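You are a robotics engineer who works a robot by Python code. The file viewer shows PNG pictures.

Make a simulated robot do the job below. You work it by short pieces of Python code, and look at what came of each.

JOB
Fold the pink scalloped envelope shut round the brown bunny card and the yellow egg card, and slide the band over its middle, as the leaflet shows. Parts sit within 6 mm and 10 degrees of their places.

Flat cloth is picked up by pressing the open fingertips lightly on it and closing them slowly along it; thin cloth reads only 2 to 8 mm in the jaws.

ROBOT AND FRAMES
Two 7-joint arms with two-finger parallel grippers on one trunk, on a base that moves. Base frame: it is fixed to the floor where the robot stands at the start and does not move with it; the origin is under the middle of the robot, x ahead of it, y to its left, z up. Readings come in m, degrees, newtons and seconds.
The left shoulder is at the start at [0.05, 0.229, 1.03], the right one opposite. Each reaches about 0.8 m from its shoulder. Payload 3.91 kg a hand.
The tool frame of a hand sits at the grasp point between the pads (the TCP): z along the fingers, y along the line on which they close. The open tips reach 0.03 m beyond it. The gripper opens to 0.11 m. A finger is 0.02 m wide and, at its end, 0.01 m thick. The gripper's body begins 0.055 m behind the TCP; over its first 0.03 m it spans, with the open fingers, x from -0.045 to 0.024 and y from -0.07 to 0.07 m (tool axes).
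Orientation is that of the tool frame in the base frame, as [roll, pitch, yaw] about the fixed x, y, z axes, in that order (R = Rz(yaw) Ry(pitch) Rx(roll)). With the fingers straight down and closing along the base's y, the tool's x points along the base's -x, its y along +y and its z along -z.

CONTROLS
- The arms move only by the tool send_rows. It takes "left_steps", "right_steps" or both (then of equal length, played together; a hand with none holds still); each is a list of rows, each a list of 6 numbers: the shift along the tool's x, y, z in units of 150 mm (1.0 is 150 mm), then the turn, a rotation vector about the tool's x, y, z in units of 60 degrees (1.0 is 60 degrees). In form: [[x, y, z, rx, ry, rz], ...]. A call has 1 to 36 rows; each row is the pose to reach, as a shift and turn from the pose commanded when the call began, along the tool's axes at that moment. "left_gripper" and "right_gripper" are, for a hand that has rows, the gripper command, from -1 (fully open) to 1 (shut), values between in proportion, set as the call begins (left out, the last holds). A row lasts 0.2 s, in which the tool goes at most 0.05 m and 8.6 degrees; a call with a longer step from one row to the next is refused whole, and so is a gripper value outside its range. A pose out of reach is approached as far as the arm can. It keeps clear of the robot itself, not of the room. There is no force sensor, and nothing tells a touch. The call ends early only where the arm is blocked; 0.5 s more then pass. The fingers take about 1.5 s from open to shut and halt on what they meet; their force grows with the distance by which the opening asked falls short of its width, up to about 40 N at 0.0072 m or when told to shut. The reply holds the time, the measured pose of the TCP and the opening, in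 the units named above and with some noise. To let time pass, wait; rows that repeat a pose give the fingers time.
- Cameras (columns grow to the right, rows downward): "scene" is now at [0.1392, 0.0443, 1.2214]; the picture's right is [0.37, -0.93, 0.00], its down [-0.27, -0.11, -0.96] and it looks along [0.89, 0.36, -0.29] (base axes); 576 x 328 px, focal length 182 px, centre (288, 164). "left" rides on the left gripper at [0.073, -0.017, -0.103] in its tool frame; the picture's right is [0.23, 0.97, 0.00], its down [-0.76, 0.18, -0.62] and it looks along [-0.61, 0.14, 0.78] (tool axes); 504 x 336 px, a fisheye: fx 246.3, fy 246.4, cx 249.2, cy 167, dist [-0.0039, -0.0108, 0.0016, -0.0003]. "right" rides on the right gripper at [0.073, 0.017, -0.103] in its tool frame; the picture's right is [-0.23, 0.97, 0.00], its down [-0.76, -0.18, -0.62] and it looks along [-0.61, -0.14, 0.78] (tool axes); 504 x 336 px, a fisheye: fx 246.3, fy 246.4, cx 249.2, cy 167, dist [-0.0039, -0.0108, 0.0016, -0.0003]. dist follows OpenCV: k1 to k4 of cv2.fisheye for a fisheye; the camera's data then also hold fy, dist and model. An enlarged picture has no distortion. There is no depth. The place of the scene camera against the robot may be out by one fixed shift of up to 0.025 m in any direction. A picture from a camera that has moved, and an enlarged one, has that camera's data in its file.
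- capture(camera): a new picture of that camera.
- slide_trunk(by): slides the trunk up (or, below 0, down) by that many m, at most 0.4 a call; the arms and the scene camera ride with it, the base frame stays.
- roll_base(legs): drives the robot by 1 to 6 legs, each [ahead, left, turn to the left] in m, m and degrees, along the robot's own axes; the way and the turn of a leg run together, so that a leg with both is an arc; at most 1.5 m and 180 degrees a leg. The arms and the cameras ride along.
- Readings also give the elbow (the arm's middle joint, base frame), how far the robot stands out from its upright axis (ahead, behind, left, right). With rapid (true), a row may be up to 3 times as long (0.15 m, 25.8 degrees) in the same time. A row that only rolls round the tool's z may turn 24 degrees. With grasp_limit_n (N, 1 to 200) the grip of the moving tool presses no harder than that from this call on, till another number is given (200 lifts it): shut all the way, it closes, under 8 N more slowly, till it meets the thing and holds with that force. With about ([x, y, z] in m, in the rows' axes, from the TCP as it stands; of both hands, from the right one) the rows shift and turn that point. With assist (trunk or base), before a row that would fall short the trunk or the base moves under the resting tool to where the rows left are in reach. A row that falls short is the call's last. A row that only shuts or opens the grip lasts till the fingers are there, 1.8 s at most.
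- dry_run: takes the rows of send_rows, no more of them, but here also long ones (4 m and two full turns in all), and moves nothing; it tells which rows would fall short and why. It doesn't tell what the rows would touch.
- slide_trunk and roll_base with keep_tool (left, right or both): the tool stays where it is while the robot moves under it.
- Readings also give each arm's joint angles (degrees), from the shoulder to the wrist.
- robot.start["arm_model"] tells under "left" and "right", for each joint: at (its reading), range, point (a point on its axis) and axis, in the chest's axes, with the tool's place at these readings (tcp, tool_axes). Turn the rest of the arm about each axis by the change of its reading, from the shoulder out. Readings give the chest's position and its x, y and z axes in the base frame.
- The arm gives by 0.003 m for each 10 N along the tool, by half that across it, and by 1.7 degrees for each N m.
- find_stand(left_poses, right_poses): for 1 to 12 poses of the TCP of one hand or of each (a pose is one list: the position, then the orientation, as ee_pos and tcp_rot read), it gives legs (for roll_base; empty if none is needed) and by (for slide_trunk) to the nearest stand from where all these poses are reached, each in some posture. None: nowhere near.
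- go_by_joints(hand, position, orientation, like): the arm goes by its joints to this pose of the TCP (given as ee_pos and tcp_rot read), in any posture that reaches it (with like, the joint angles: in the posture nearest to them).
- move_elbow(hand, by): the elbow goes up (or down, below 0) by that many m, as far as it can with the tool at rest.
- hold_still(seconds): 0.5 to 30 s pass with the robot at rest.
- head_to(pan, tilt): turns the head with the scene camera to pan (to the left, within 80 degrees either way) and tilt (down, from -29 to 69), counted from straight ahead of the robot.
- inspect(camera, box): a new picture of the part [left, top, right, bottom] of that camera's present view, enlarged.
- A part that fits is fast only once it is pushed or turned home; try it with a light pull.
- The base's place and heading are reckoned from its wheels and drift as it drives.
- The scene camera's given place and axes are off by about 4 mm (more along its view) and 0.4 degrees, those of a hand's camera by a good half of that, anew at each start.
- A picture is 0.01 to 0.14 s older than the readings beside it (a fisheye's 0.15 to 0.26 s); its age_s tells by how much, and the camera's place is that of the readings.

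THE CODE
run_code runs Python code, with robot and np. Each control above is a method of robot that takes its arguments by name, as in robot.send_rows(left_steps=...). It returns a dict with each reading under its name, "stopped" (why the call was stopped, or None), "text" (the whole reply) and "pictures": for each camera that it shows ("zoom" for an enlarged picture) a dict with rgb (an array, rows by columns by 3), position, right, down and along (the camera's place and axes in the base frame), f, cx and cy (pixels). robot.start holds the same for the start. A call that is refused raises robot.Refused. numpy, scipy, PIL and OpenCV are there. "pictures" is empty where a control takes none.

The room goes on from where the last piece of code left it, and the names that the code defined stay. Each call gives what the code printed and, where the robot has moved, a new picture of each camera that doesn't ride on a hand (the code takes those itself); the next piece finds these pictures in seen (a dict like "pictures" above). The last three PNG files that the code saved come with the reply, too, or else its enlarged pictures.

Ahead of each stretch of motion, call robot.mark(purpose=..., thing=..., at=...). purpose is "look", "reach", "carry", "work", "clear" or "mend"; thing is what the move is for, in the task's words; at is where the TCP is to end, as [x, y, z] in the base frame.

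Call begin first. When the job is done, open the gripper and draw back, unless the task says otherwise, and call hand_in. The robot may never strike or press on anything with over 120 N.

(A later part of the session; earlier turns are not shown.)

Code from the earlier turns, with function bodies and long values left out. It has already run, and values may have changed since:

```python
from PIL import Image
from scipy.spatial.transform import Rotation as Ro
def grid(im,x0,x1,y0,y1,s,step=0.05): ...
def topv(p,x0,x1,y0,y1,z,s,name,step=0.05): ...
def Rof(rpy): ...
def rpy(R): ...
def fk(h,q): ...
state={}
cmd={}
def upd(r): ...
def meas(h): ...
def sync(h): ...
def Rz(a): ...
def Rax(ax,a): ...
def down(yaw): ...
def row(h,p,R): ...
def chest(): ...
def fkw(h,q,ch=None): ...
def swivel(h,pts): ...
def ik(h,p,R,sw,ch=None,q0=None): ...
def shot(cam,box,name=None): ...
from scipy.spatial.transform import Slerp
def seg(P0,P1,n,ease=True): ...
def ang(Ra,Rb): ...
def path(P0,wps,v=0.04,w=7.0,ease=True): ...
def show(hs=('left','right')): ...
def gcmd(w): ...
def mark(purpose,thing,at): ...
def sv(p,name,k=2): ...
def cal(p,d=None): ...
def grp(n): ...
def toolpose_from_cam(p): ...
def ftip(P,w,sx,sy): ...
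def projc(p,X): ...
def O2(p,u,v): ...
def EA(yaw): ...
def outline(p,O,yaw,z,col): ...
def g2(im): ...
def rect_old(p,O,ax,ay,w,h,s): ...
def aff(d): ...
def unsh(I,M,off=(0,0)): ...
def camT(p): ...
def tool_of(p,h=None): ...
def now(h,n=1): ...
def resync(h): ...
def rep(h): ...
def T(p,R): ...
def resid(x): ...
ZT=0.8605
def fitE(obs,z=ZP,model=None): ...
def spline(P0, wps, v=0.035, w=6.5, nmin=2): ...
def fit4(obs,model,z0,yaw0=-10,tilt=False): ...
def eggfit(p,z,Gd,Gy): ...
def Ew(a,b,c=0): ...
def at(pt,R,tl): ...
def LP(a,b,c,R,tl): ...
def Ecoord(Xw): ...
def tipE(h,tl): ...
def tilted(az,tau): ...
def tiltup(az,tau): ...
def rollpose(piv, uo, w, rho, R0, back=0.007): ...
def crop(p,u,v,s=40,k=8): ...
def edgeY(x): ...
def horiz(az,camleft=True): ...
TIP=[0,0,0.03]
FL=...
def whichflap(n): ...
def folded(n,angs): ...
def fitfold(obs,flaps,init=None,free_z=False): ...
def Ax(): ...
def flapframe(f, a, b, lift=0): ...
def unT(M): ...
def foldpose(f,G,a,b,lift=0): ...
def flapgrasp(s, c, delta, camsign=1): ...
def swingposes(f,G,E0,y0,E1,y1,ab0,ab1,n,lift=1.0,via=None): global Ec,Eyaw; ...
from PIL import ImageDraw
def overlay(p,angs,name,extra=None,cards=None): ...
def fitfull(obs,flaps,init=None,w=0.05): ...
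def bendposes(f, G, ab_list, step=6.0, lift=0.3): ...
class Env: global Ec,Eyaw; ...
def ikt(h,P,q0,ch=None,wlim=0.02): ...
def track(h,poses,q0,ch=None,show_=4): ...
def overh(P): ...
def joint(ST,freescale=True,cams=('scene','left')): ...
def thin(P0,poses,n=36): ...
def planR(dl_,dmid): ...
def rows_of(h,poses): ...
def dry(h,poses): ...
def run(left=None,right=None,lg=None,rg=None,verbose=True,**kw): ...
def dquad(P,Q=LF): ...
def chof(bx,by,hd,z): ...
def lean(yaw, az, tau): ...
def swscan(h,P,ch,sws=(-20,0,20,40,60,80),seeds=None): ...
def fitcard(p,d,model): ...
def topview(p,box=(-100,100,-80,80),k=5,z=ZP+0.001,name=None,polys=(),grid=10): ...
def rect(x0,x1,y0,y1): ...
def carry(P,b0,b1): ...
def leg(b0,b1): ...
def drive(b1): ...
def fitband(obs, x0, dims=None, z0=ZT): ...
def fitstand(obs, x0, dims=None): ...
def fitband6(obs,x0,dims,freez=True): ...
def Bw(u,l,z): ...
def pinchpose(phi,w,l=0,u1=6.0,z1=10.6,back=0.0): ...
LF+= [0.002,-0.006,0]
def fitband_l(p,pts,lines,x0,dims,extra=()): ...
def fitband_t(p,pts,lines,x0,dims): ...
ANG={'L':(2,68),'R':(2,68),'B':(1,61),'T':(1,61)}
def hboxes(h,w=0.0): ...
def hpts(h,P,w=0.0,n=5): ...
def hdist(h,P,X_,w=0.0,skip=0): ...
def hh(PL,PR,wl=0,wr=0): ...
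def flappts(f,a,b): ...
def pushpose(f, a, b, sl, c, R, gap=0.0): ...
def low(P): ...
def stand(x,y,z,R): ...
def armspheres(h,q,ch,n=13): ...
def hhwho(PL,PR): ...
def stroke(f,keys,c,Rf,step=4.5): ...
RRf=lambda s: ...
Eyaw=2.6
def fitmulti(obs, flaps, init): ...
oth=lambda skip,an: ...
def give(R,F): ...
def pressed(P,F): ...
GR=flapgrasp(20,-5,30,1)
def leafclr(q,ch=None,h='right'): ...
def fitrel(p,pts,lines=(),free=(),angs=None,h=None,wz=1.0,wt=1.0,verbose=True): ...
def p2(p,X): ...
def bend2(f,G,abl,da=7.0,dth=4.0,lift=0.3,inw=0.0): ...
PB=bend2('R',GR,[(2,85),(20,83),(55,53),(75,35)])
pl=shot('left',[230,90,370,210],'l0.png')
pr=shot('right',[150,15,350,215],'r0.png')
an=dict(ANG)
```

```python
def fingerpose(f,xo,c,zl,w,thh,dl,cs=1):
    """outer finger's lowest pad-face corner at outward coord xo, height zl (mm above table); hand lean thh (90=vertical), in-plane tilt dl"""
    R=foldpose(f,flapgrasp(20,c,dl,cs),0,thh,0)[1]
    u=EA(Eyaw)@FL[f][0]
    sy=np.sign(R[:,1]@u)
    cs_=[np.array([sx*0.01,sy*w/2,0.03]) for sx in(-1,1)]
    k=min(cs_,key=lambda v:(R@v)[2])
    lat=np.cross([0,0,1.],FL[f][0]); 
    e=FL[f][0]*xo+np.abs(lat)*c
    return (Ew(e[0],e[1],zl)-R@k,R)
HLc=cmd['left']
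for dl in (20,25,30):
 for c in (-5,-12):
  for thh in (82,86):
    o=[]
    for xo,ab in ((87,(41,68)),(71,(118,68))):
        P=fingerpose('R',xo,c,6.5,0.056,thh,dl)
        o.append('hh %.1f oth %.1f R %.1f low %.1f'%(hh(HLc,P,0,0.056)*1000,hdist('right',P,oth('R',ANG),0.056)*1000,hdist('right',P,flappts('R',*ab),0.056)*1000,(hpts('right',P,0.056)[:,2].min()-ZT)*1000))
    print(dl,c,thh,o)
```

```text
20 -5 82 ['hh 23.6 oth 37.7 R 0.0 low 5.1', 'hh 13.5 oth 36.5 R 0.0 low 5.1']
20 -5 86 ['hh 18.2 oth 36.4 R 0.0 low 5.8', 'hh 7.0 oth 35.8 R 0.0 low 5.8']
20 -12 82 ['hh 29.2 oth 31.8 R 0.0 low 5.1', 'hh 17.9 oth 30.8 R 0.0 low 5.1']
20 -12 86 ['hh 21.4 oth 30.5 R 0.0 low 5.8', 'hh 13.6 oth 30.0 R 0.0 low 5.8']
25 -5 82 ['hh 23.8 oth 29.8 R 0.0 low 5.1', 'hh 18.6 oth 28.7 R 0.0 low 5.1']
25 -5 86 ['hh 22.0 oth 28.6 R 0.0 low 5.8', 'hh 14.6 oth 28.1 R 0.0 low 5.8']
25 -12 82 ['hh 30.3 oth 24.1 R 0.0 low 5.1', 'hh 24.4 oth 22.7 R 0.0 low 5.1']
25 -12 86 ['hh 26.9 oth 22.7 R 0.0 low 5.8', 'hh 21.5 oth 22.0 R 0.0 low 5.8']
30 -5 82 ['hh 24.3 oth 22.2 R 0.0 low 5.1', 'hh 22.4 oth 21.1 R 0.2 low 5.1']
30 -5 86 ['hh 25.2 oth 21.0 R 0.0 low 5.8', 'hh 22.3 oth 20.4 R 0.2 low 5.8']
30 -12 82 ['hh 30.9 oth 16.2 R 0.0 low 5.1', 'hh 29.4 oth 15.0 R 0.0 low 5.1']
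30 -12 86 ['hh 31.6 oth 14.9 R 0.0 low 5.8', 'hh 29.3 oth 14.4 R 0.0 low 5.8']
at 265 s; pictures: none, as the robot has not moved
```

```python
Ppre=fingerpose('R',88,-5,3.5,0.056,84,30)
PRs=[cmd['right']]*2+seg(cmd['right'],Ppre,9)
print(dry('right',PRs))
qq=track('right',PRs,np.array(state['right_joint angles'],float)); print(min(leafclr(q) for q in qq))
r=run(right=PRs+[PRs[-1]],rg=0.056)
rep('left');rep('right')
pl=shot('left',[230,90,370,210],'l0.png'); pr=shot('right',[150,15,350,215],'r0.png')
```

```text
every row is in reach
max err 0.0 at 7/11 margins [79.  9. 30. 52. 36. 28. 63.] end [  86.    2. -111.   92. -128.   69.  109.]
0.011632810203811295
t 268.4 chest [0.3255, 0.4769, 1.2]
right p [0.7835 0.5978 0.8986] err mm [ 1.  -0.2  0.9] rpy [-173.2, -30.0, -0.7] rerr [-0.11 -0.18  0.09] w 0.0552 q [88.9, 0.6, -114.6, 91.8, -125.5, 66.8, 111.1] el [0.7082, 0.303, 1.1886]
left cam-pose [0.8369 0.6666 0.892 ] err mm [-0.8 -0.4  5.8] rerr [-0.1  -0.42  0.06]
right cam-pose [0.7845 0.5968 0.8984] err mm [ 2.  -1.1  0.7] rerr [-0.18 -0.2  -0.15]
at 268 s; pictures: scene, l0.png, r0.png
```

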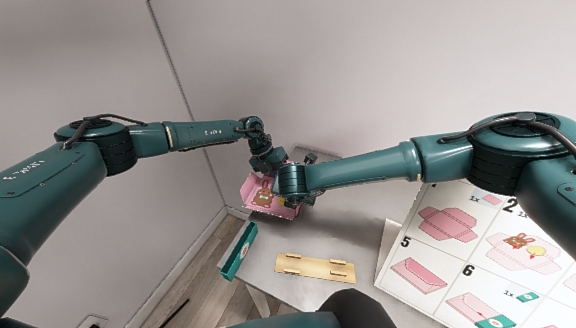

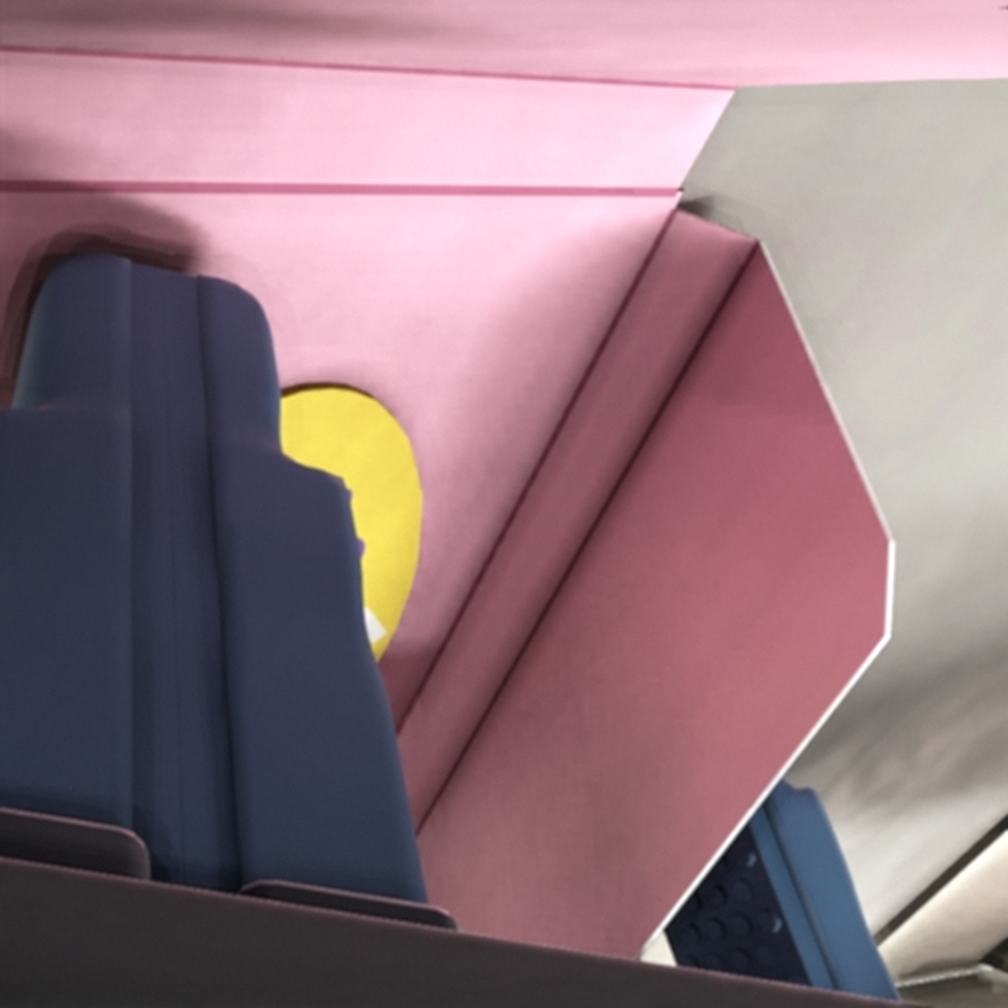

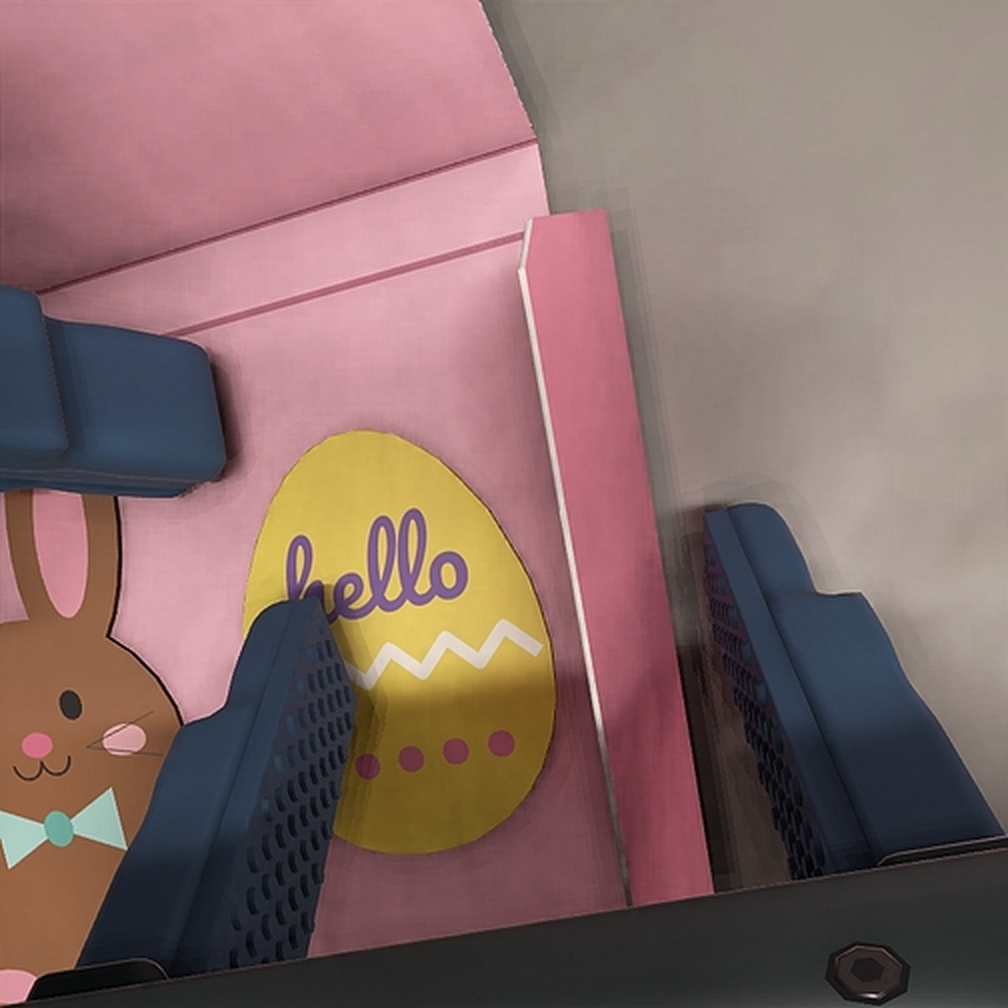

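```python
an=dict(ANG); an['R']=(45,55)
_=fitrel(pl,{'TR':(683,191),'iRt':(677,209),'gRt':(759,240),'rf3':(892,541),'rf2':(888,638),'gTR':(734,90)},
  [('iRt','iRb',(400,733)),('gRt','gRb',(420,830)),('TL','TR',(5,186)),('gTL','gTR',(5,48)),('rf2','rf1',(642,953))],['Ra','Rb'],angs=an,h='left',wt=0.5)
_=fitrel(pr,{'gRt':(606,210),'rf3':(530,220),'rf2':(522,270),'gTR':(536,140)},
  [('TL','TR',(170,335)),('TL','TR',(520,237)),('gTL','gTR',(45,291)),('rf2','rf1',(628,900)),('gRt','gRb',(714,890))],['Ra','Rb'],angs=an,h='right',wt=0.5)
print(state['right_elbow'], leafclr(np.array(state['right_joint angles'])))
r_=robot.capture(camera='scene')['pictures']['scene']; sv(r_,'s0.png',2)
im=Image.open('s0.png').convert('RGB'); d=ImageDraw.Draw(im)
for X_ in LF:
    try:
        u,v=p2(r_,X_); d.ellipse([u-4,v-4,u+4,v+4],outline='blue')
    except Exception as e: print(e)
im.save('s0.png')
```

```text
dE [ 2.3  -1.18 -1.75 -0.45  0.18 -0.37] angles {'Ra': 48.6, 'Rb': 51.4} sd [0.8 0.4 0.8 0.2 0.2 0.5 3.9 3.8] rms 1.52
tip in E [ 8.2 45.5  6.4] cmd tip [10.4 44.9 -1. ] diff [-2.2  0.7  7.4]
dE [ 1.56  4.44 -0.64 -0.86  0.28  0.07] angles {'Ra': 37.6, 'Rb': 63.7} sd [0.3 0.4 1.  0.1 0.2 0.5 3.2 3.4] rms 0.68
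tip in E [60.4  2.2 12.8] cmd tip [60.7  3.7 11.4] diff [-0.3 -1.4  1.4]
[0.7082, 0.303, 1.1886] 0.02313156246071249
'cam'
'cam'
'cam'
'cam'
at 268 s; pictures: s0.png
```

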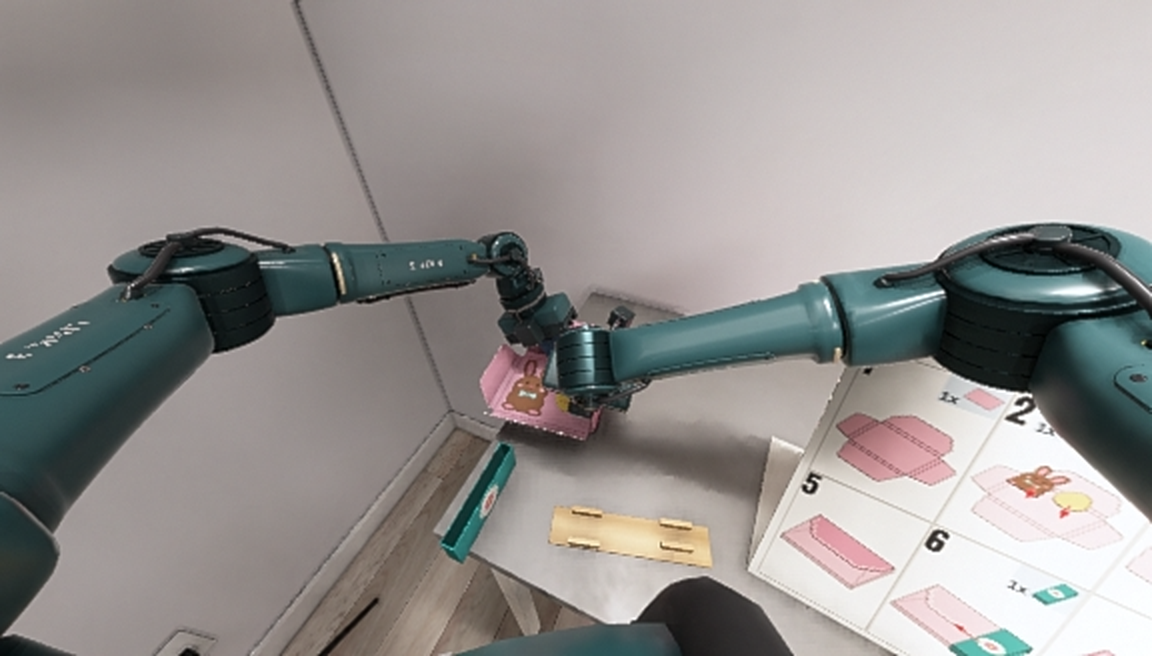

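```python
keys=[(84.5,3.5),(82.5,3.8),(80.5,4.5),(78.5,5.0),(76.5,5.3),(74.5,5.5),(72.7,5.5),(71.3,5.5)]
PRs=[fingerpose('R',x,-5,z,0.056,84,30) for x,z in keys]
qq=track('right',PRs,np.array(state['right_joint angles'],float)); m=min(leafclr(q) for q in qq); print(m)
assert m>0.02
mark('work','right side flap of the envelope',PRs[-1][0])
r=run(right=PRs+[PRs[-1]])
rep('left');rep('right')
pl=shot('left',[230,90,370,210],'l0.png'); pr=shot('right',[150,15,350,215],'r0.png')
```

```text
max err 0.0 at 0/8 margins [81. 21. 33. 53. 39. 47. 61.] end [  88.   -2. -113.   89. -125.   68.  110.]
0.023129973137057946
t 270.2 chest [0.3255, 0.4767, 1.1999]
right p [0.7817 0.613  0.9011] err mm [-0.1 -1.6  1.4] rpy [-173.4, -29.9, -0.8] rerr [-0.28 -0.08 -0.11] w 0.0558 q [88.4, -2.1, -113.7, 88.8, -124.4, 67.5, 110.2] el [0.7071, 0.3187, 1.1851]
left cam-pose [0.8369 0.6666 0.8921] err mm [-0.8 -0.4  5.8] rerr [-0.06 -0.43  0.04]
right cam-pose [0.7827 0.6114 0.8999] err mm [ 0.9 -3.2  0.2] rerr [-0.18  0.03 -0.15]
at 270 s; pictures: scene, l0.png, r0.png
```

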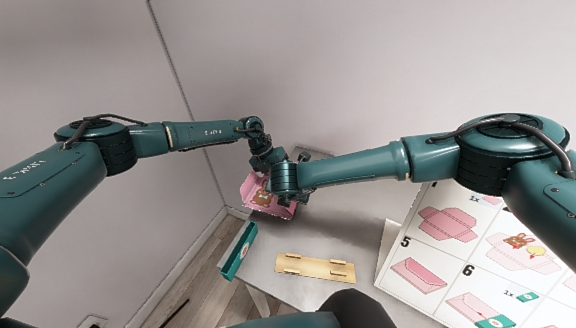

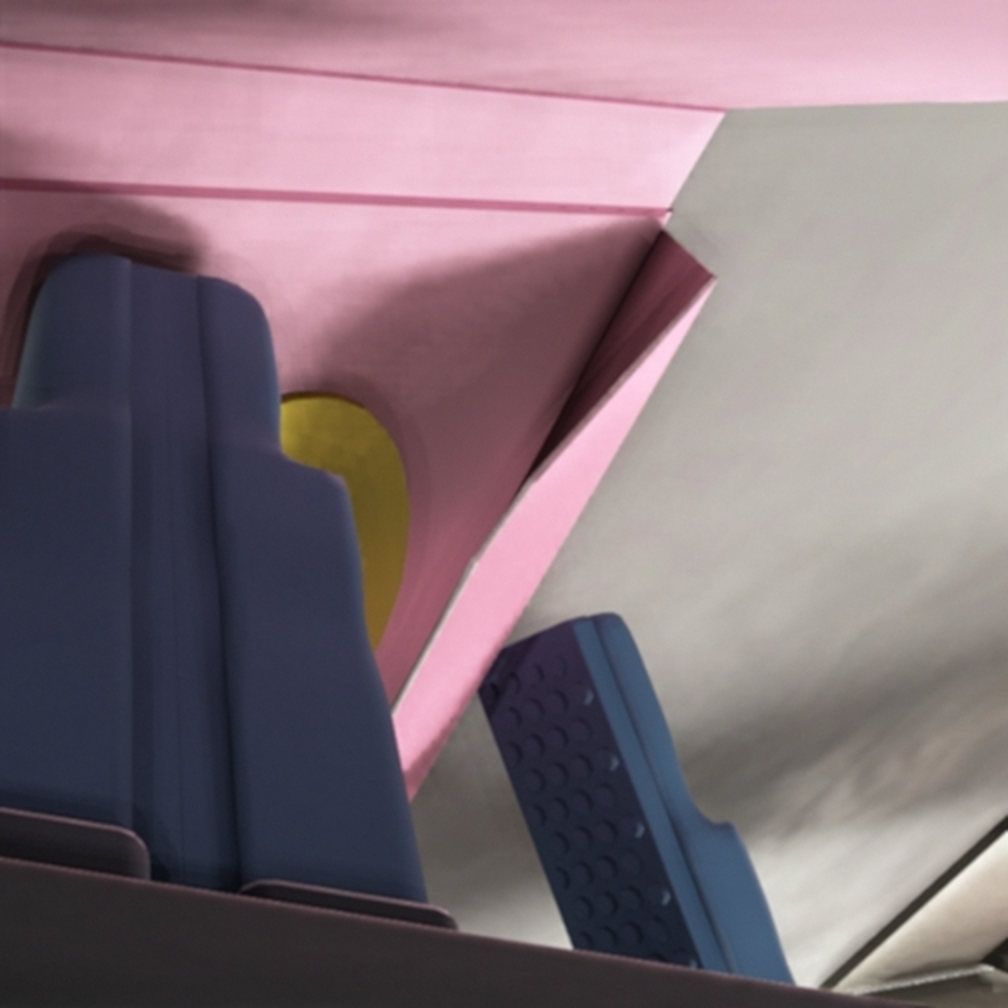

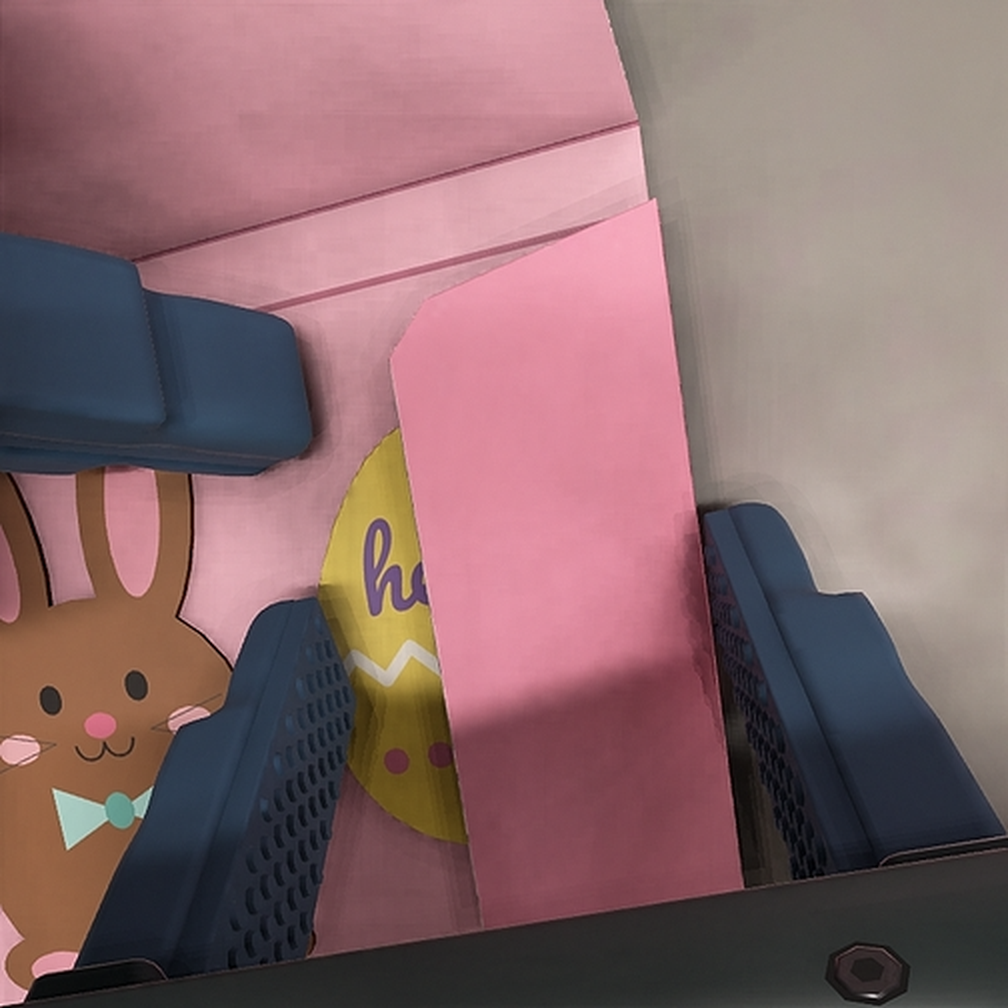

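```python
an=dict(ANG); an['R']=(100,60)
_=fitrel(pl,{'TR':(671,212),'iRt':(663,230),'gRt':(714,277),'rf3':(531,484),'rf2':(473,561),'gTR':(727,110)},
  [('gRt','gRb',(413,798)),('TL','TR',(5,184)),('gTL','gTR',(5,45)),('rf2','rf1',(394,708))],['Ra','Rb'],angs=an,h='left',wt=0.5)
_=fitrel(pr,{'gRt':(656,198),'rf3':(427,299),'rf2':(391,359),'gTR':(638,123)},
  [('TL','TR',(265,308)),('TL','TR',(590,227)),('gTL','gTR',(140,260)),('rf2','rf1',(483,922)),('gRt','gRb',(744,885))],['Ra','Rb'],angs=an,h='right',wt=0.5)
```

```text
dE [-0.77 -1.   -1.26 -1.96  0.06 -1.1 ] angles {'Ra': 96.7, 'Rb': 54.9} sd [0.6 0.4 0.8 0.2 0.2 0.4 1.8 2. ] rms 1.36
tip in E [10.1 45.7  5.9] cmd tip [10.4 44.9 -1. ] diff [-0.3  0.8  6.9]
dE [ 0.42  3.93 -0.88 -2.27 -0.22  0.27] angles {'Ra': 88.5, 'Rb': 63.2} sd [0.3 0.4 0.9 0.2 0.4 0.5 2.4 2.9] rms 0.88
tip in E [46.8  2.3 14.7] cmd tip [44.   3.7 13.4] diff [ 2.8 -1.3  1.3]
at 270 s; pictures: none, as the robot has not moved
```

```python
HL35=pressed(cmd['left'],[0,0,-15])
PLs=seg(cmd['left'],HL35,3)
keys=[(71.3,5.5),(71.3,5.6),(71.0,5.8),(70.3,6.0),(69.5,6.1),(68.7,6.1),(68.1,6.0)]
PRs=[fingerpose('R',x,-5,z,0.056,84,30) for x,z in keys]
print(hh(HL35,PRs[-1],0,0.056))
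r=run(left=PLs,right=PRs+[PRs[-1]])
rep('left');rep('right')
pl=shot('left',[230,90,370,210],'l0.png'); pr=shot('right',[150,15,350,215],'r0.png')
```

```text
0.022229178690701144
t 271.9 chest [0.3246, 0.4767, 1.2002]
left p [0.8383 0.6665 0.8923] err mm [ 0.7  0.4 10.1] rpy [153.2, 3.3, 1.7] rerr [-0.03 -0.48  0.26] w 0.0 q [76.3, 33.9, -93.9, 72.1, -71.2, 64.6, 26.5] el [0.5946, 0.8952, 1.1365]
right p [0.782  0.6172 0.9014] err mm [ 0.4 -0.6  1.2] rpy [-173.4, -30.0, -0.8] rerr [-0.28 -0.18 -0.11] w 0.0558 q [88.3, -2.6, -113.6, 88.1, -124.3, 67.5, 109.9] el [0.7048, 0.3203, 1.1838]
left cam-pose [0.8377 0.6658 0.891 ] err mm [ 0.1 -0.3  8.8] rerr [ 0.04 -0.68  0.28]
right cam-pose [0.7829 0.6152 0.9002] err mm [ 1.3 -2.6  0. ] rerr [-0.24 -0.25 -0.27]
at 272 s; pictures: scene, l0.png, r0.png
```

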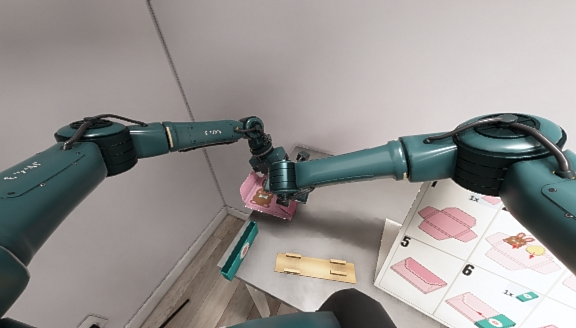

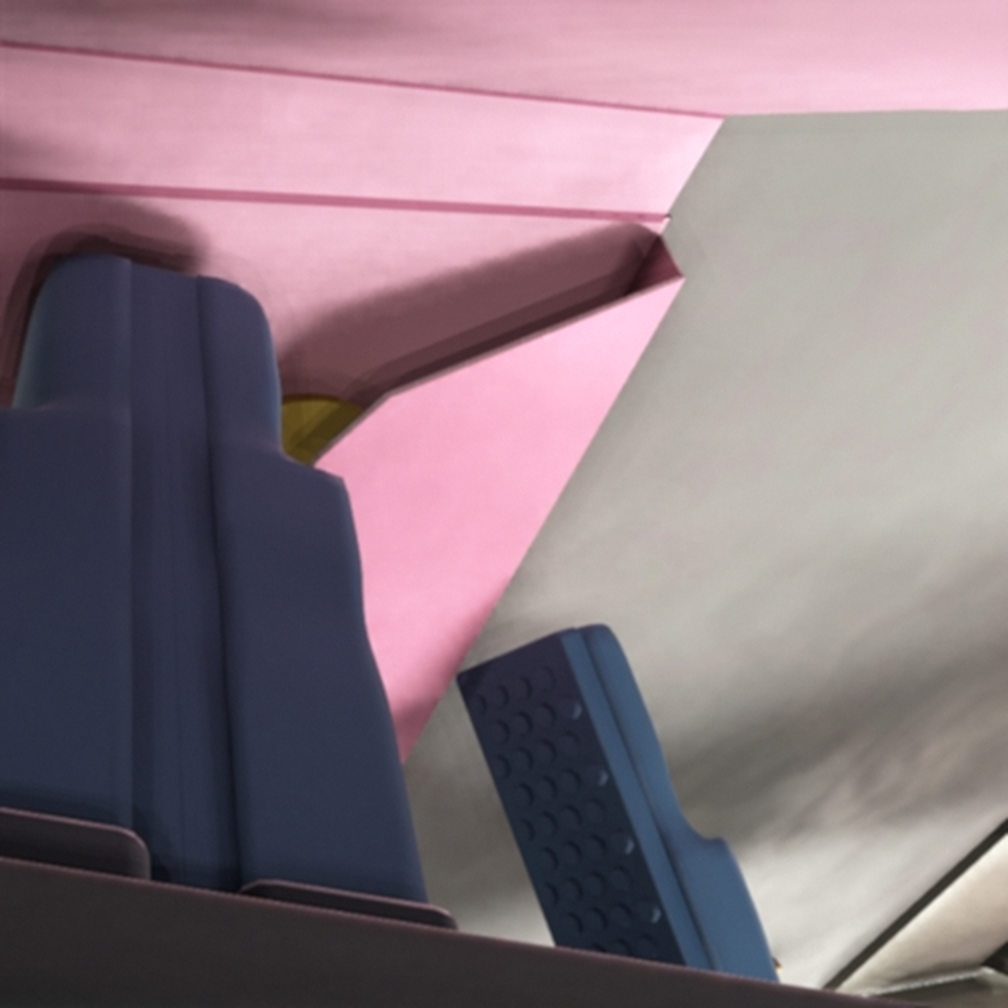

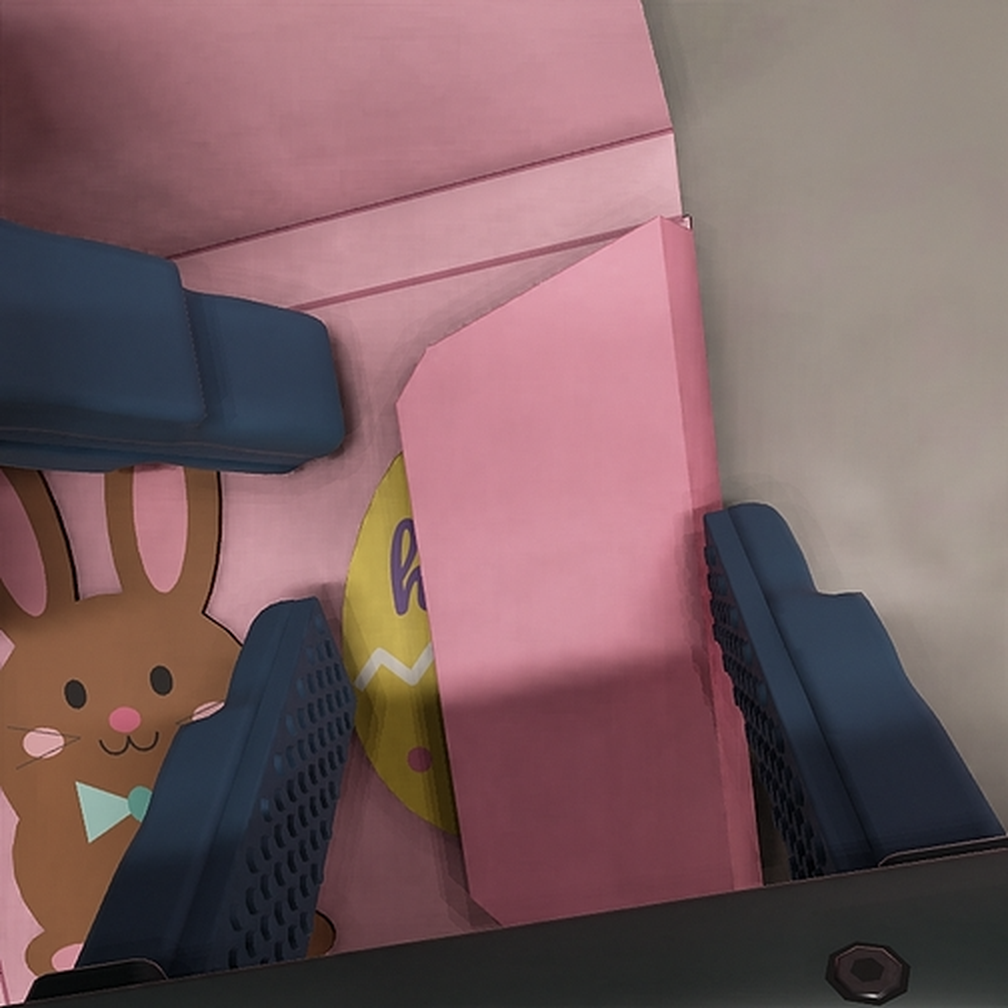

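```python
an=dict(ANG); an['R']=(115,60)
_=fitrel(pl,{'TR':(669,217),'iRt':(661,235),'gRt':(683,278),'rf3':(383,396),'gTR':(723,119)},
  [('gRt','gRb',(404,760)),('TL','TR',(5,184)),('gTL','gTR',(5,44)),('rf3','rf2',(316,461))],['Ra','Rb'],angs=an,h='left',wt=0.5)
_=fitrel(pr,{'TR':(690,215),'iRt':(691,229),'gRt':(660,216),'rf3':(427,348),'rf2':(397,404),'rf1':(471,898),'gTR':(673,129)},
  [('TL','TR',(295,307)),('TL','TR',(625,231)),('gTL','gTR',(172,258)),('gRt','gRb',(733,888)),('iRt','iRb',(762,884))],['Ra','Rb'],angs=an,h='right',wt=0.5)
```

```text
dE [-0.75  0.2  -1.95 -2.41  0.3  -0.75] angles {'Ra': 117.9, 'Rb': 56.3} sd [0.7 0.4 0.8 0.2 0.3 0.4 1.5 1.7] rms 1.65
tip in E [10.5 45.5  5.4] cmd tip [11.3 44.7 -5. ] diff [-0.8  0.8 10.4]
dE [ 0.46  3.19  0.19 -3.22 -0.12 -0.29] angles {'Ra': 115.7, 'Rb': 61.3} sd [0.2 0.2 0.7 0.1 0.5 0.4 1.6 1.9] rms 0.99
tip in E [43.1  4.1 13.6] cmd tip [40.8  3.7 13.9] diff [ 2.3  0.5 -0.3]
at 272 s; pictures: none, as the robot has not moved
```

```python
Ec=Ew(-1.8,0.3,0.7).copy(); Eyaw=-0.1
ANG['R']=(80,60)
print(Ec,[round(float(Ecoord(np.array([x,edgeY(x),ZT]))[0]),1) for x in (0.72,0.732,0.791,0.85,0.863)])
def ramp(f,keys,Rfn,kfn,gap=0.0):
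    """keys rows: a, c, thh, d(mm from crease edge to finger's leading corner)"""
    u0,dd,g=FL[f]; lat=np.abs(np.cross([0,0,1.],u0)); out=[]
    for a,c,thh,d in keys:
        ar=np.radians(a); ex_=dd+g*np.cos(ar)+0.45*np.sin(ar); ez=0.35+g*np.sin(ar)-0.45*np.cos(ar)
        t=np.radians(max(a,thh)); x=ex_-d*np.cos(t)+gap; z=ez-d*np.sin(t)
        R=Rfn(thh); e=u0*x+lat*c
        out.append((Ew(e[0],e[1],z)-R@kfn(R),R))
    return out
def interpkeys(keys,da=8):
    K=np.array(keys,float); n=int(np.ceil((K[-1,0]-K[0,0])/da))
    A_=np.linspace(K[0,0],K[-1,0],n+1)
    return np.c_[A_,np.array([np.interp(A_,K[:,0],K[:,j]) for j in range(1,4)]).T]
for cs in (1,-1): print(cs,rpy(foldpose('L',flapgrasp(20,0,25,cs),0,63,0)[1]),rpy(foldpose('L',flapgrasp(20,0,-25,cs),0,63,0)[1]))
print(rpy(cmd['left'][1]))
```

```text
[0.7912 0.6636 0.8612] [-42.1, -41.1, -35.9, -30.7, -29.6]
1 [-150.6553  -22.1205  167.947 ] [-150.6553   22.1205 -168.147 ]
-1 [150.6553  22.1205 -12.053 ] [150.6553 -22.1205  11.853 ]
[153.2459   3.7774   1.4453]
at 272 s; pictures: none, as the robot has not moved
```

```python
WL_=0.056
def RLf(thh,dl=-22): return foldpose('L',flapgrasp(20,0,dl,-1),0,thh,0)[1]
def kL(R):
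    u=EA(Eyaw)@FL['L'][0]; sy=np.sign(R[:,1]@u)
    return min([np.array([sx*0.01,sy*WL_/2,0.03]) for sx in(-1,1)],key=lambda v:(R@v)[2])
KL=interpkeys([(0,-12,60,6.0),(45,-12,63,4.0),(70,-8,66,2.8),(118,2,68,2.6)])
SL=ramp('L',KL,RLf,kL)
def RBf(thh): return lean(Eyaw,180+Eyaw,90-thh)
kB=lambda R: np.array([0.01,0,0.03])
KB=interpkeys([(0,-63,58,5.5),(45,-62,68,3.5),(70,-55,76,2.8),(118,-38,78,2.6)])
SB=ramp('B',KB,RBf,kB)
sweepB=np.vstack([flappts('B',a,61) for a in range(0,120,10)])
q0=np.array(state['right_joint angles'],float)
for az,tau in ((0,0),(-90,10),(-90,18),(-60,15),(-60,22),(-30,15),(-30,22),(-120,15),(-135,20)):
    Rh=lean(Eyaw,az,tau); H=stand(6,46,0,Rh)
    pp=path(cmd['right'],[(H[0]+np.array([0,0,0.05]),H[1]),H],v=0.02,w=4)
    print('== az,tau',az,tau,end='  ')
    qq=track('right',pp,q0)
    print('   leaf %.3f'%min(leafclr(q) for q in qq[-3:]),'T %.1f R %.1f Bsweep %.1f'%tuple(hdist('right',H,X_)*1000 for X_ in (flappts('T',1,61),flappts('R',80,60),sweepB)),
      'hhL %.1f hhB %.1f'%(min(hh(P,H,WL_,0) for P in SL[::3]+[SL[-1]])*1000,min(hh(P,H) for P in SB[::3]+[SB[-1]])*1000))
```

```text
== az,tau 0 0  max err 2.1 at 13/14 margins [82.  0. 35. 23. 43. 32. 65.] end [  76.  -23.  -90.   25. -101.   80.   56.]
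   leaf 0.074 T 16.2 R 20.6 Bsweep 17.9 hhL 4.0 hhB 0.0
== az,tau -90 10  max err 0.0 at 8/14 margins [82. 11. 35. 41. 42. 41. 65.] end [ 78. -12. -96.  43. -90.  70.  61.]
   leaf 0.029 T 16.2 R 13.8 Bsweep 17.8 hhL 10.4 hhB 11.9
== az,tau -90 18  max err 0.0 at 6/14 margins [82. 18. 35. 50. 42. 48. 65.] end [ 77.  -5. -95.  52. -89.  63.  62.]
   leaf 0.009 T 16.2 R 8.0 Bsweep 17.8 hhL 17.8 hhB 20.9
== az,tau -60 15  max err 0.0 at 11/16 margins [82.  8. 35. 29. 42. 37. 65.] end [ 77. -15. -92.  31. -84.  74.  50.]
   leaf 0.036 T 16.2 R 12.1 Bsweep 21.0 hhL 19.6 hhB 27.5
== az,tau -60 22  max err 0.0 at 13/18 margins [82. 11. 35. 30. 42. 39. 65.] end [ 75. -12. -89.  32. -80.  73.  46.]
   leaf 0.024 T 16.3 R 8.4 Bsweep 22.3 hhL 22.1 hhB 40.3
== az,tau -30 15  max err 12.2 at 17/18 margins [82.  0. 35. 13. 42. 29. 65.] end [ 76. -23. -90.  15. -84.  81.  43.]
   leaf 0.075 T 16.0 R 16.2 Bsweep 23.4 hhL 21.2 hhB 27.5
== az,tau -30 22  max err 19.6 at 19/20 margins [82.  0. 35.  9. 42. 27. 65.] end [ 76. -23. -90.  11. -77.  83.  38.]
   leaf 0.075 T 13.6 R 15.4 Bsweep 23.9 hhL 24.1 hhB 45.8
== az,tau -120 15  max err 0.0 at 4/12 margins [82. 17. 35. 55. 42. 48. 65.] end [ 80.  -6. -99.  57. -97.  63.  72.]
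   leaf 0.016 T 16.4 R 11.7 Bsweep 9.3 hhL 4.3 hhB 3.7
== az,tau -135 20  max err 0.0 at 3/10 margins [82. 19. 35. 58. 42. 49. 65.] end [  81.   -4. -103.   65. -105.   58.   82.]
   leaf 0.014 T 16.9 R 10.8 Bsweep 3.2 hhL 0.0 hhB 0.0
at 272 s; pictures: none, as the robot has not moved
```

```python
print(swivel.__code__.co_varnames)
for az,tau in ((-70,16),(-60,15),(-80,18)):
    H=stand(6,46,0,lean(Eyaw,az,tau))
    print(az,tau); o=swscan('right',H,chest(),sws=(10,20,30,40,50,60),seeds=[q0])
print('now'); o=swscan('right',cmd['right'],chest(),sws=(10,20,30,40,50,60),seeds=[q0])
print(state['stands out'],state['trunk travel left (down, up)'])
```

```text
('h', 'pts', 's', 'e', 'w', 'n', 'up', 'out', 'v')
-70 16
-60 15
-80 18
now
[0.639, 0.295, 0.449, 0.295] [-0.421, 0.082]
at 272 s; pictures: none, as the robot has not moved
```

```python
for az,tau in ((-70,16),(-60,15),(-80,18)):
    H=stand(6,46,0,lean(Eyaw,az,tau))
    print(az,tau); o=swscan('right',H,chest(),sws=(10,20,30,40,50,60),seeds=[q0])
    print(o if isinstance(o,str) else '\n'.join(map(str,o)))
o=swscan('right',cmd['right'],chest(),sws=(10,20,30,40,50,60),seeds=[q0]); print(o if isinstance(o,str) else '\n'.join(map(str,o)))
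print(fkw('right',q0))
```

```text
-70 16
(10, np.float64(11.698565956823993), np.float64(0.032059141895338664), array([  81.3947,  -11.3014, -105.1362,   39.4353,  -71.0129,   65.7827,   52.9061]))
(20, np.float64(10.591144449282421), np.float64(0.03998018613430886), array([  84.5878,  -12.4089, -113.9141,   39.4371,  -60.9449,   62.6543,   51.3594]))
(30, np.float64(9.020402895228562), np.float64(0.049520985364175096), array([  87.5868,  -13.9796, -122.6629,   39.4388,  -50.492 ,   59.8239,   49.1604]))
(40, np.float64(7.024270574018079), np.float64(0.06071194527992113), array([  90.3272,  -15.9757, -131.3875,   39.4403,  -39.6221,   57.3989,   46.3279]))
(50, np.float64(4.649727901072282), np.float64(0.0732825079124099), array([  92.7491,  -18.3503, -140.1052,   39.4417,  -28.3447,   55.4835,   42.9213]))
(60, np.float64(2.842170943040401e-14), np.float64(0.08373211368120481), array([  94.404 ,  -20.4535, -147.    ,   39.4542,  -19.1962,   54.3851,   39.9017]))
-60 15
(10, np.float64(7.722306590032455), np.float64(0.04461031854144468), array([  80.6343,  -15.2777, -105.2306,   31.4008,  -69.1192,   70.2798,   49.2132]))
(20, np.float64(6.826977719492003), np.float64(0.050969458878262194), array([  83.2351,  -16.173 , -114.1643,   31.4027,  -59.0458,   67.8088,   47.9289]))
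(30, np.float64(5.5536539870210255), np.float64(0.0585790729381825), array([  85.6733,  -17.4463, -123.097 ,   31.4045,  -48.7357,   65.589 ,   46.1675]))
(40, np.float64(3.933084438272136), np.float64(0.06724780794616939), array([  87.8929,  -19.0669, -132.039 ,   31.406 ,  -38.1783,   63.6989,   43.9621]))
(50, np.float64(2.004050738363695), np.float64(0.07674551739194657), array([  89.8405,  -20.9959, -141.0086,   31.4073,  -27.3874,   62.2108,   41.37  ]))
-80 18
(10, np.float64(15.570488438740623), np.float64(0.022115510380351686), array([  81.9197,   -7.4295, -105.1943,   46.9818,  -73.3129,   60.6854,   56.3927]))
(20, np.float64(14.261163682543598), np.float64(0.03106959987098437), array([  85.6492,   -8.7388, -113.8708,   46.9835,  -63.2614,   56.9262,   54.6446]))
(30, np.float64(12.41156123064356), np.float64(0.04199492182614113), array([  89.1526,  -10.5884, -122.4832,   46.9852,  -52.6246,   53.4962,   52.0316]))
(40, np.float64(10.06730817289553), np.float64(0.05504738587829902), array([  92.359 ,  -12.9327, -131.0297,   46.9867,  -41.3242,   50.5369,   48.5309]))
(50, np.float64(7.283722929762089), np.float64(0.0693599871299389), array([  95.2045,  -15.7163, -139.5253,   46.9881,  -29.3471,   48.195 ,   44.183 ]))
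(60, np.float64(2.842170943040401e-14), np.float64(0.08219746229777176), array([  97.3692,  -18.4847, -147.    ,   46.993 ,  -18.2911,   46.7499,   39.7557]))
(10, np.float64(21.96609663776021), np.float64(0.013537558114361373), array([  84.1345,   -1.0339, -108.8969,   87.8174, -127.6698,   70.844 ,  106.832 ]))
(20, np.float64(19.3613671390628), np.float64(0.03578070740239872), array([  90.4459,   -3.6386, -115.9545,   87.8177, -122.1945,   65.0725,  111.178 ]))
(30, np.float64(16.016447232742788), np.float64(0.0638697864007732), array([  96.4186,   -6.9836, -122.716 ,   87.8179, -116.9333,   58.9494,  115.1087]))
(40, np.float64(12.009780343499905), np.float64(0.09235813531698572), array([ 102.0106,  -10.9902, -129.1563,   87.8181, -111.8044,   52.5374,  118.6203]))
(50, np.float64(7.422781748369742), np.float64(0.11834378160353544), array([ 107.2015,  -15.5772, -135.2768,   87.8183, -106.6999,   45.8922,  121.6835]))
(60, np.float64(2.334932619662972), np.float64(0.1432047129083797), array([ 111.9866,  -20.6651, -141.1013,   87.8184, -101.4632,   39.0653,  124.2177]))
(array([0.7811, 0.6166, 0.9002]), array([[ 0.8655,  0.0448,  0.4988],
       [-0.0113, -0.994 ,  0.1088],
       [ 0.5007, -0.0999, -0.8599]]), array([[0.3924, 0.3186, 1.2003],
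       [0.3995, 0.2546, 1.2003],
       [0.4914, 0.2691, 1.1977],
       [0.7026, 0.3208, 1.1838],
       [0.7109, 0.4104, 1.1451],
       [0.6864, 0.5959, 1.0636],
       [0.7138, 0.6019, 1.0163]]))
at 272 s; pictures: none, as the robot has not moved
```

```python
RRh=lean(Eyaw,-68,16); HR=stand(4,34,0,RRh)
def allfl(an,skip=''): return np.vstack([flappts(f,*an[f]) for f in 'LRBT' if f not in skip])
KL=interpkeys([(0,-20,60,6.0),(45,-20,62,4.0),(70,-16,63,2.8),(118,-8,64,2.6)])
SL=ramp('L',KL,RLf,kL)
L0=ramp('L',[KL[0]],RLf,kL,gap=7.0)[0]
print('hhL',[round(hh(P,HR,WL_,0)*1000) for P in SL],'hhB',[round(hh(P,HR)*1000) for P in SB])
print('L vs B,T',[round(hdist('left',P,allfl(ANG,'LR'),WL_)*1000) for P in [L0]+SL])
print('Bsweep',hdist('right',HR,sweepB),'R',hdist('right',HR,flappts('R',80,60)))
# call 1
Rcur=cmd['right'][1]
def mixR(Ra,Rb,t): return Slerp([0,1],Ro.from_matrix([Ra,Rb]))([t]).as_matrix()[0]
R1=[fingerpose('R',82,-5,8,0.056,84,30), at(Ew(53,6,34),mixR(Rcur,RRh,0.1),TIP), at(Ew(46,14,62),mixR(Rcur,RRh,0.35),TIP)]
PR1=spline(cmd['right'],R1,v=0.009,w=4)
RLc=cmd['left'][1]
Lfree=stand(9.5,45,1.0,RLc)
L1=[at(Ew(0,38,30),RLc,TIP), at(Ew(-35,20,62),mixR(RLc,L0[1],0.4),TIP)]
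PL1=[cmd['left']]*2+seg(cmd['left'],Lfree,3)+spline(Lfree,L1,v=0.02,w=5)
print(len(PR1),len(PL1))
for i in range(max(len(PR1),len(PL1))):
    a_=PL1[min(i,len(PL1)-1)]; b_=PR1[min(i,len(PR1)-1)]
    print(i,Ecoord(a_[0]+a_[1]@TIP).round(0),Ecoord(b_[0]+b_[1]@TIP).round(0),round(hh(a_,b_,0,0.056)*1000),round(hdist('left',a_,allfl(ANG))*1000),round(hdist('right',b_,allfl(ANG,'R'),0.056)*1000))
PR2=spline(PR1[-1],[at(Ew(14,31,52),mixR(Rcur,RRh,0.8),TIP),(HR[0]+np.array([0,0,0.02]),RRh),(HR[0]+np.array([0,0,0.004]),RRh)],v=0.012,w=4)
zL=L0[1][:,2]
PL2=spline(PL1[-1],[(L0[0]-zL*0.058+np.array([0,-0.004,0.004]),L0[1]),(L0[0]-zL*0.03,L0[1]),L0],v=0.018,w=5)
print(len(PR2),len(PL2))
for i in range(max(len(PR2),len(PL2))):
    a_=PL2[min(i,len(PL2)-1)]; b_=PR2[min(i,len(PR2)-1)]
    print(i,Ecoord(a_[0]+a_[1]@TIP).round(0),Ecoord(b_[0]+b_[1]@TIP).round(0),round(hh(a_,b_,0.056,0.02)*1000),round(hdist('left',a_,allfl(ANG,'L'),0.056)*1000),round(hdist('right',b_,allfl(ANG),0.0)*1000), Ecoord(a_[0]+a_[1]@kL(a_[1])).round(0))
qq=track('right',PR1+PR2,q0); print([round(leafclr(q),3) for q in qq])
ql=track('left',PL1+PL2+SL,np.array(state['left_joint angles'],float))
```

```text
hhL [34, 34, 34, 34, 34, 34, 33, 32, 30, 29, 27, 26, 24, 22, 20, 19] hhB [80, 77, 74, 70, 67, 63, 58, 50, 43, 36, 32, 29, 26, 23, 19, 16]
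L vs B,T [31, 27, 28, 29, 30, 30, 31, 32, 32, 33, 34, 35, 35, 36, 36, 36, 37]
Bsweep 0.0083229166233304 R 0.01245964835657929
9 10
0 [11. 45. -5.] [49.  4. 14.] 23 12 22
1 [11. 45. -5.] [55.  4. 16.] 23 12 22
2 [11. 45. -2.] [54.  4. 21.] 23 13 27
3 [10. 45.  2.] [53.  5. 30.] 23 15 35
4 [ 9. 45.  6.] [52.  7. 38.] 22 17 45
5 [ 6. 42. 18.] [51.  8. 46.] 17 24 56
6 [-1. 37. 32.] [49. 10. 52.] 12 35 65
7 [-12.  32.  46.] [47. 12. 58.] 2 46 70
8 [-25.  25.  56.] [46. 14. 62.] 0 55 70
9 [-35.  20.  62.] [46. 14. 62.] 11 51 70
10 9
0 [-49.   6.  62.] [41. 17. 62.] 21 72 21 [-72.  -5.  48.]
1 [-64. -10.  62.] [34. 21. 60.] 33 69 19 [-87. -20.  47.]
2 [-77. -23.  63.] [27. 25. 59.] 46 62 20 [-100.  -33.   47.]
3 [-86. -31.  63.] [20. 29. 56.] 57 58 21 [-109.  -41.   46.]
4 [-89. -33.  63.] [14. 31. 52.] 62 58 24 [-112.  -42.   45.]
5 [-85. -27.  49.] [ 9. 33. 45.] 58 54 26 [-108.  -37.   32.]
6 [-79. -20.  32.] [ 5. 34. 33.] 49 49 22 [-101.  -29.   15.]
7 [-72. -15.  20.] [ 4. 34. 22.] 41 39 17 [-95. -24.   3.]
8 [-67. -11.  12.] [ 4. 34. 14.] 35 31 15 [-89. -20.  -5.]
9 [-67. -11.  12.] [ 4. 34.  7.] 33 31 13 [-89. -20.  -5.]
max err 0.0 at 15/19 margins [79. 14. 34. 42. 39. 43. 60.] end [ 77.  -9. -93.  44. -85.  71.  57.]
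[0.026, 0.025, 0.026, 0.028, 0.029, 0.03, 0.03, 0.031, 0.031, 0.028, 0.025, 0.022, 0.02, 0.019, 0.02, 0.021, 0.022, 0.021, 0.021]
max err 0.0 at 7/35 margins [ 89.  56.  51.  32.  64.  48. 126.] end [  75.   60.  -96.  107. -100.   41.   46.]
at 272 s; pictures: none, as the robot has not moved
```

```python
R1=[fingerpose('R',82,-5,8,0.056,84,30), at(Ew(54,4,34),mixR(Rcur,RRh,0.1),TIP), at(Ew(52,8,60),mixR(Rcur,RRh,0.3),TIP)]
PR1=spline(cmd['right'],R1,v=0.009,w=4)
L1=[at(Ew(-12,43,26),RLc,TIP), at(Ew(-52,22,60),mixR(RLc,L0[1],0.3),TIP)]
PL1=[cmd['left']]*2+seg(cmd['left'],Lfree,2)+spline(Lfree,L1,v=0.02,w=5)
mn=1e9
for i in range(max(len(PR1),len(PL1))):
    a_=PL1[min(i,len(PL1)-1)]; b_=PR1[min(i,len(PR1)-1)]
    v=(round(hh(a_,b_,0,0.056)*1000),round(hdist('left',a_,allfl(ANG))*1000),round(hdist('right',b_,allfl(ANG,'R'),0.056)*1000)); print(i,v); mn=min(mn,*v)
assert mn>=10
mark('clear','right side flap of the envelope',PR1[-1][0])
r=run(left=PL1,right=PR1)
print(leafclr(np.array(state['right_joint angles'])))
ps=shot('scene',[235,155,335,230],'s0.png'); pr=shot('right',[150,40,350,240],'r0.png'); pl=shot('left',[150,40,350,240],'l0.png')
```

```text
0 (23, 12, 22)
1 (23, 12, 22)
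2 (24, 14, 28)
3 (24, 17, 37)
4 (25, 20, 47)
5 (29, 26, 57)
6 (25, 33, 66)
7 (19, 42, 73)
8 (25, 39, 73)
9 (33, 39, 73)
t 275.1 chest [0.327, 0.4779, 1.2015]
left p [0.8095 0.7295 0.9461] err mm [-1.4  0.  -0.9] rpy [152.1, -2.9, 4.2] rerr [-0.05  0.22  0.04] w 0.0 q [80.4, 50.6, -92.0, 88.6, -72.9, 62.7, 28.4] el [0.5346, 0.9628, 1.1652]
right p [0.7902 0.6074 0.9495] err mm [0.8 0.5 1. ] rpy [-170.5, -19.1, -1.2] rerr [ 0.13 -0.03 -0.23] w 0.0554 q [92.7, 3.8, -106.6, 88.9, -107.8, 65.7, 97.5] el [0.7113, 0.2865, 1.2124]
0.03847005945053239
at 275 s; pictures: scene, s0.png, r0.png, l0.png
```

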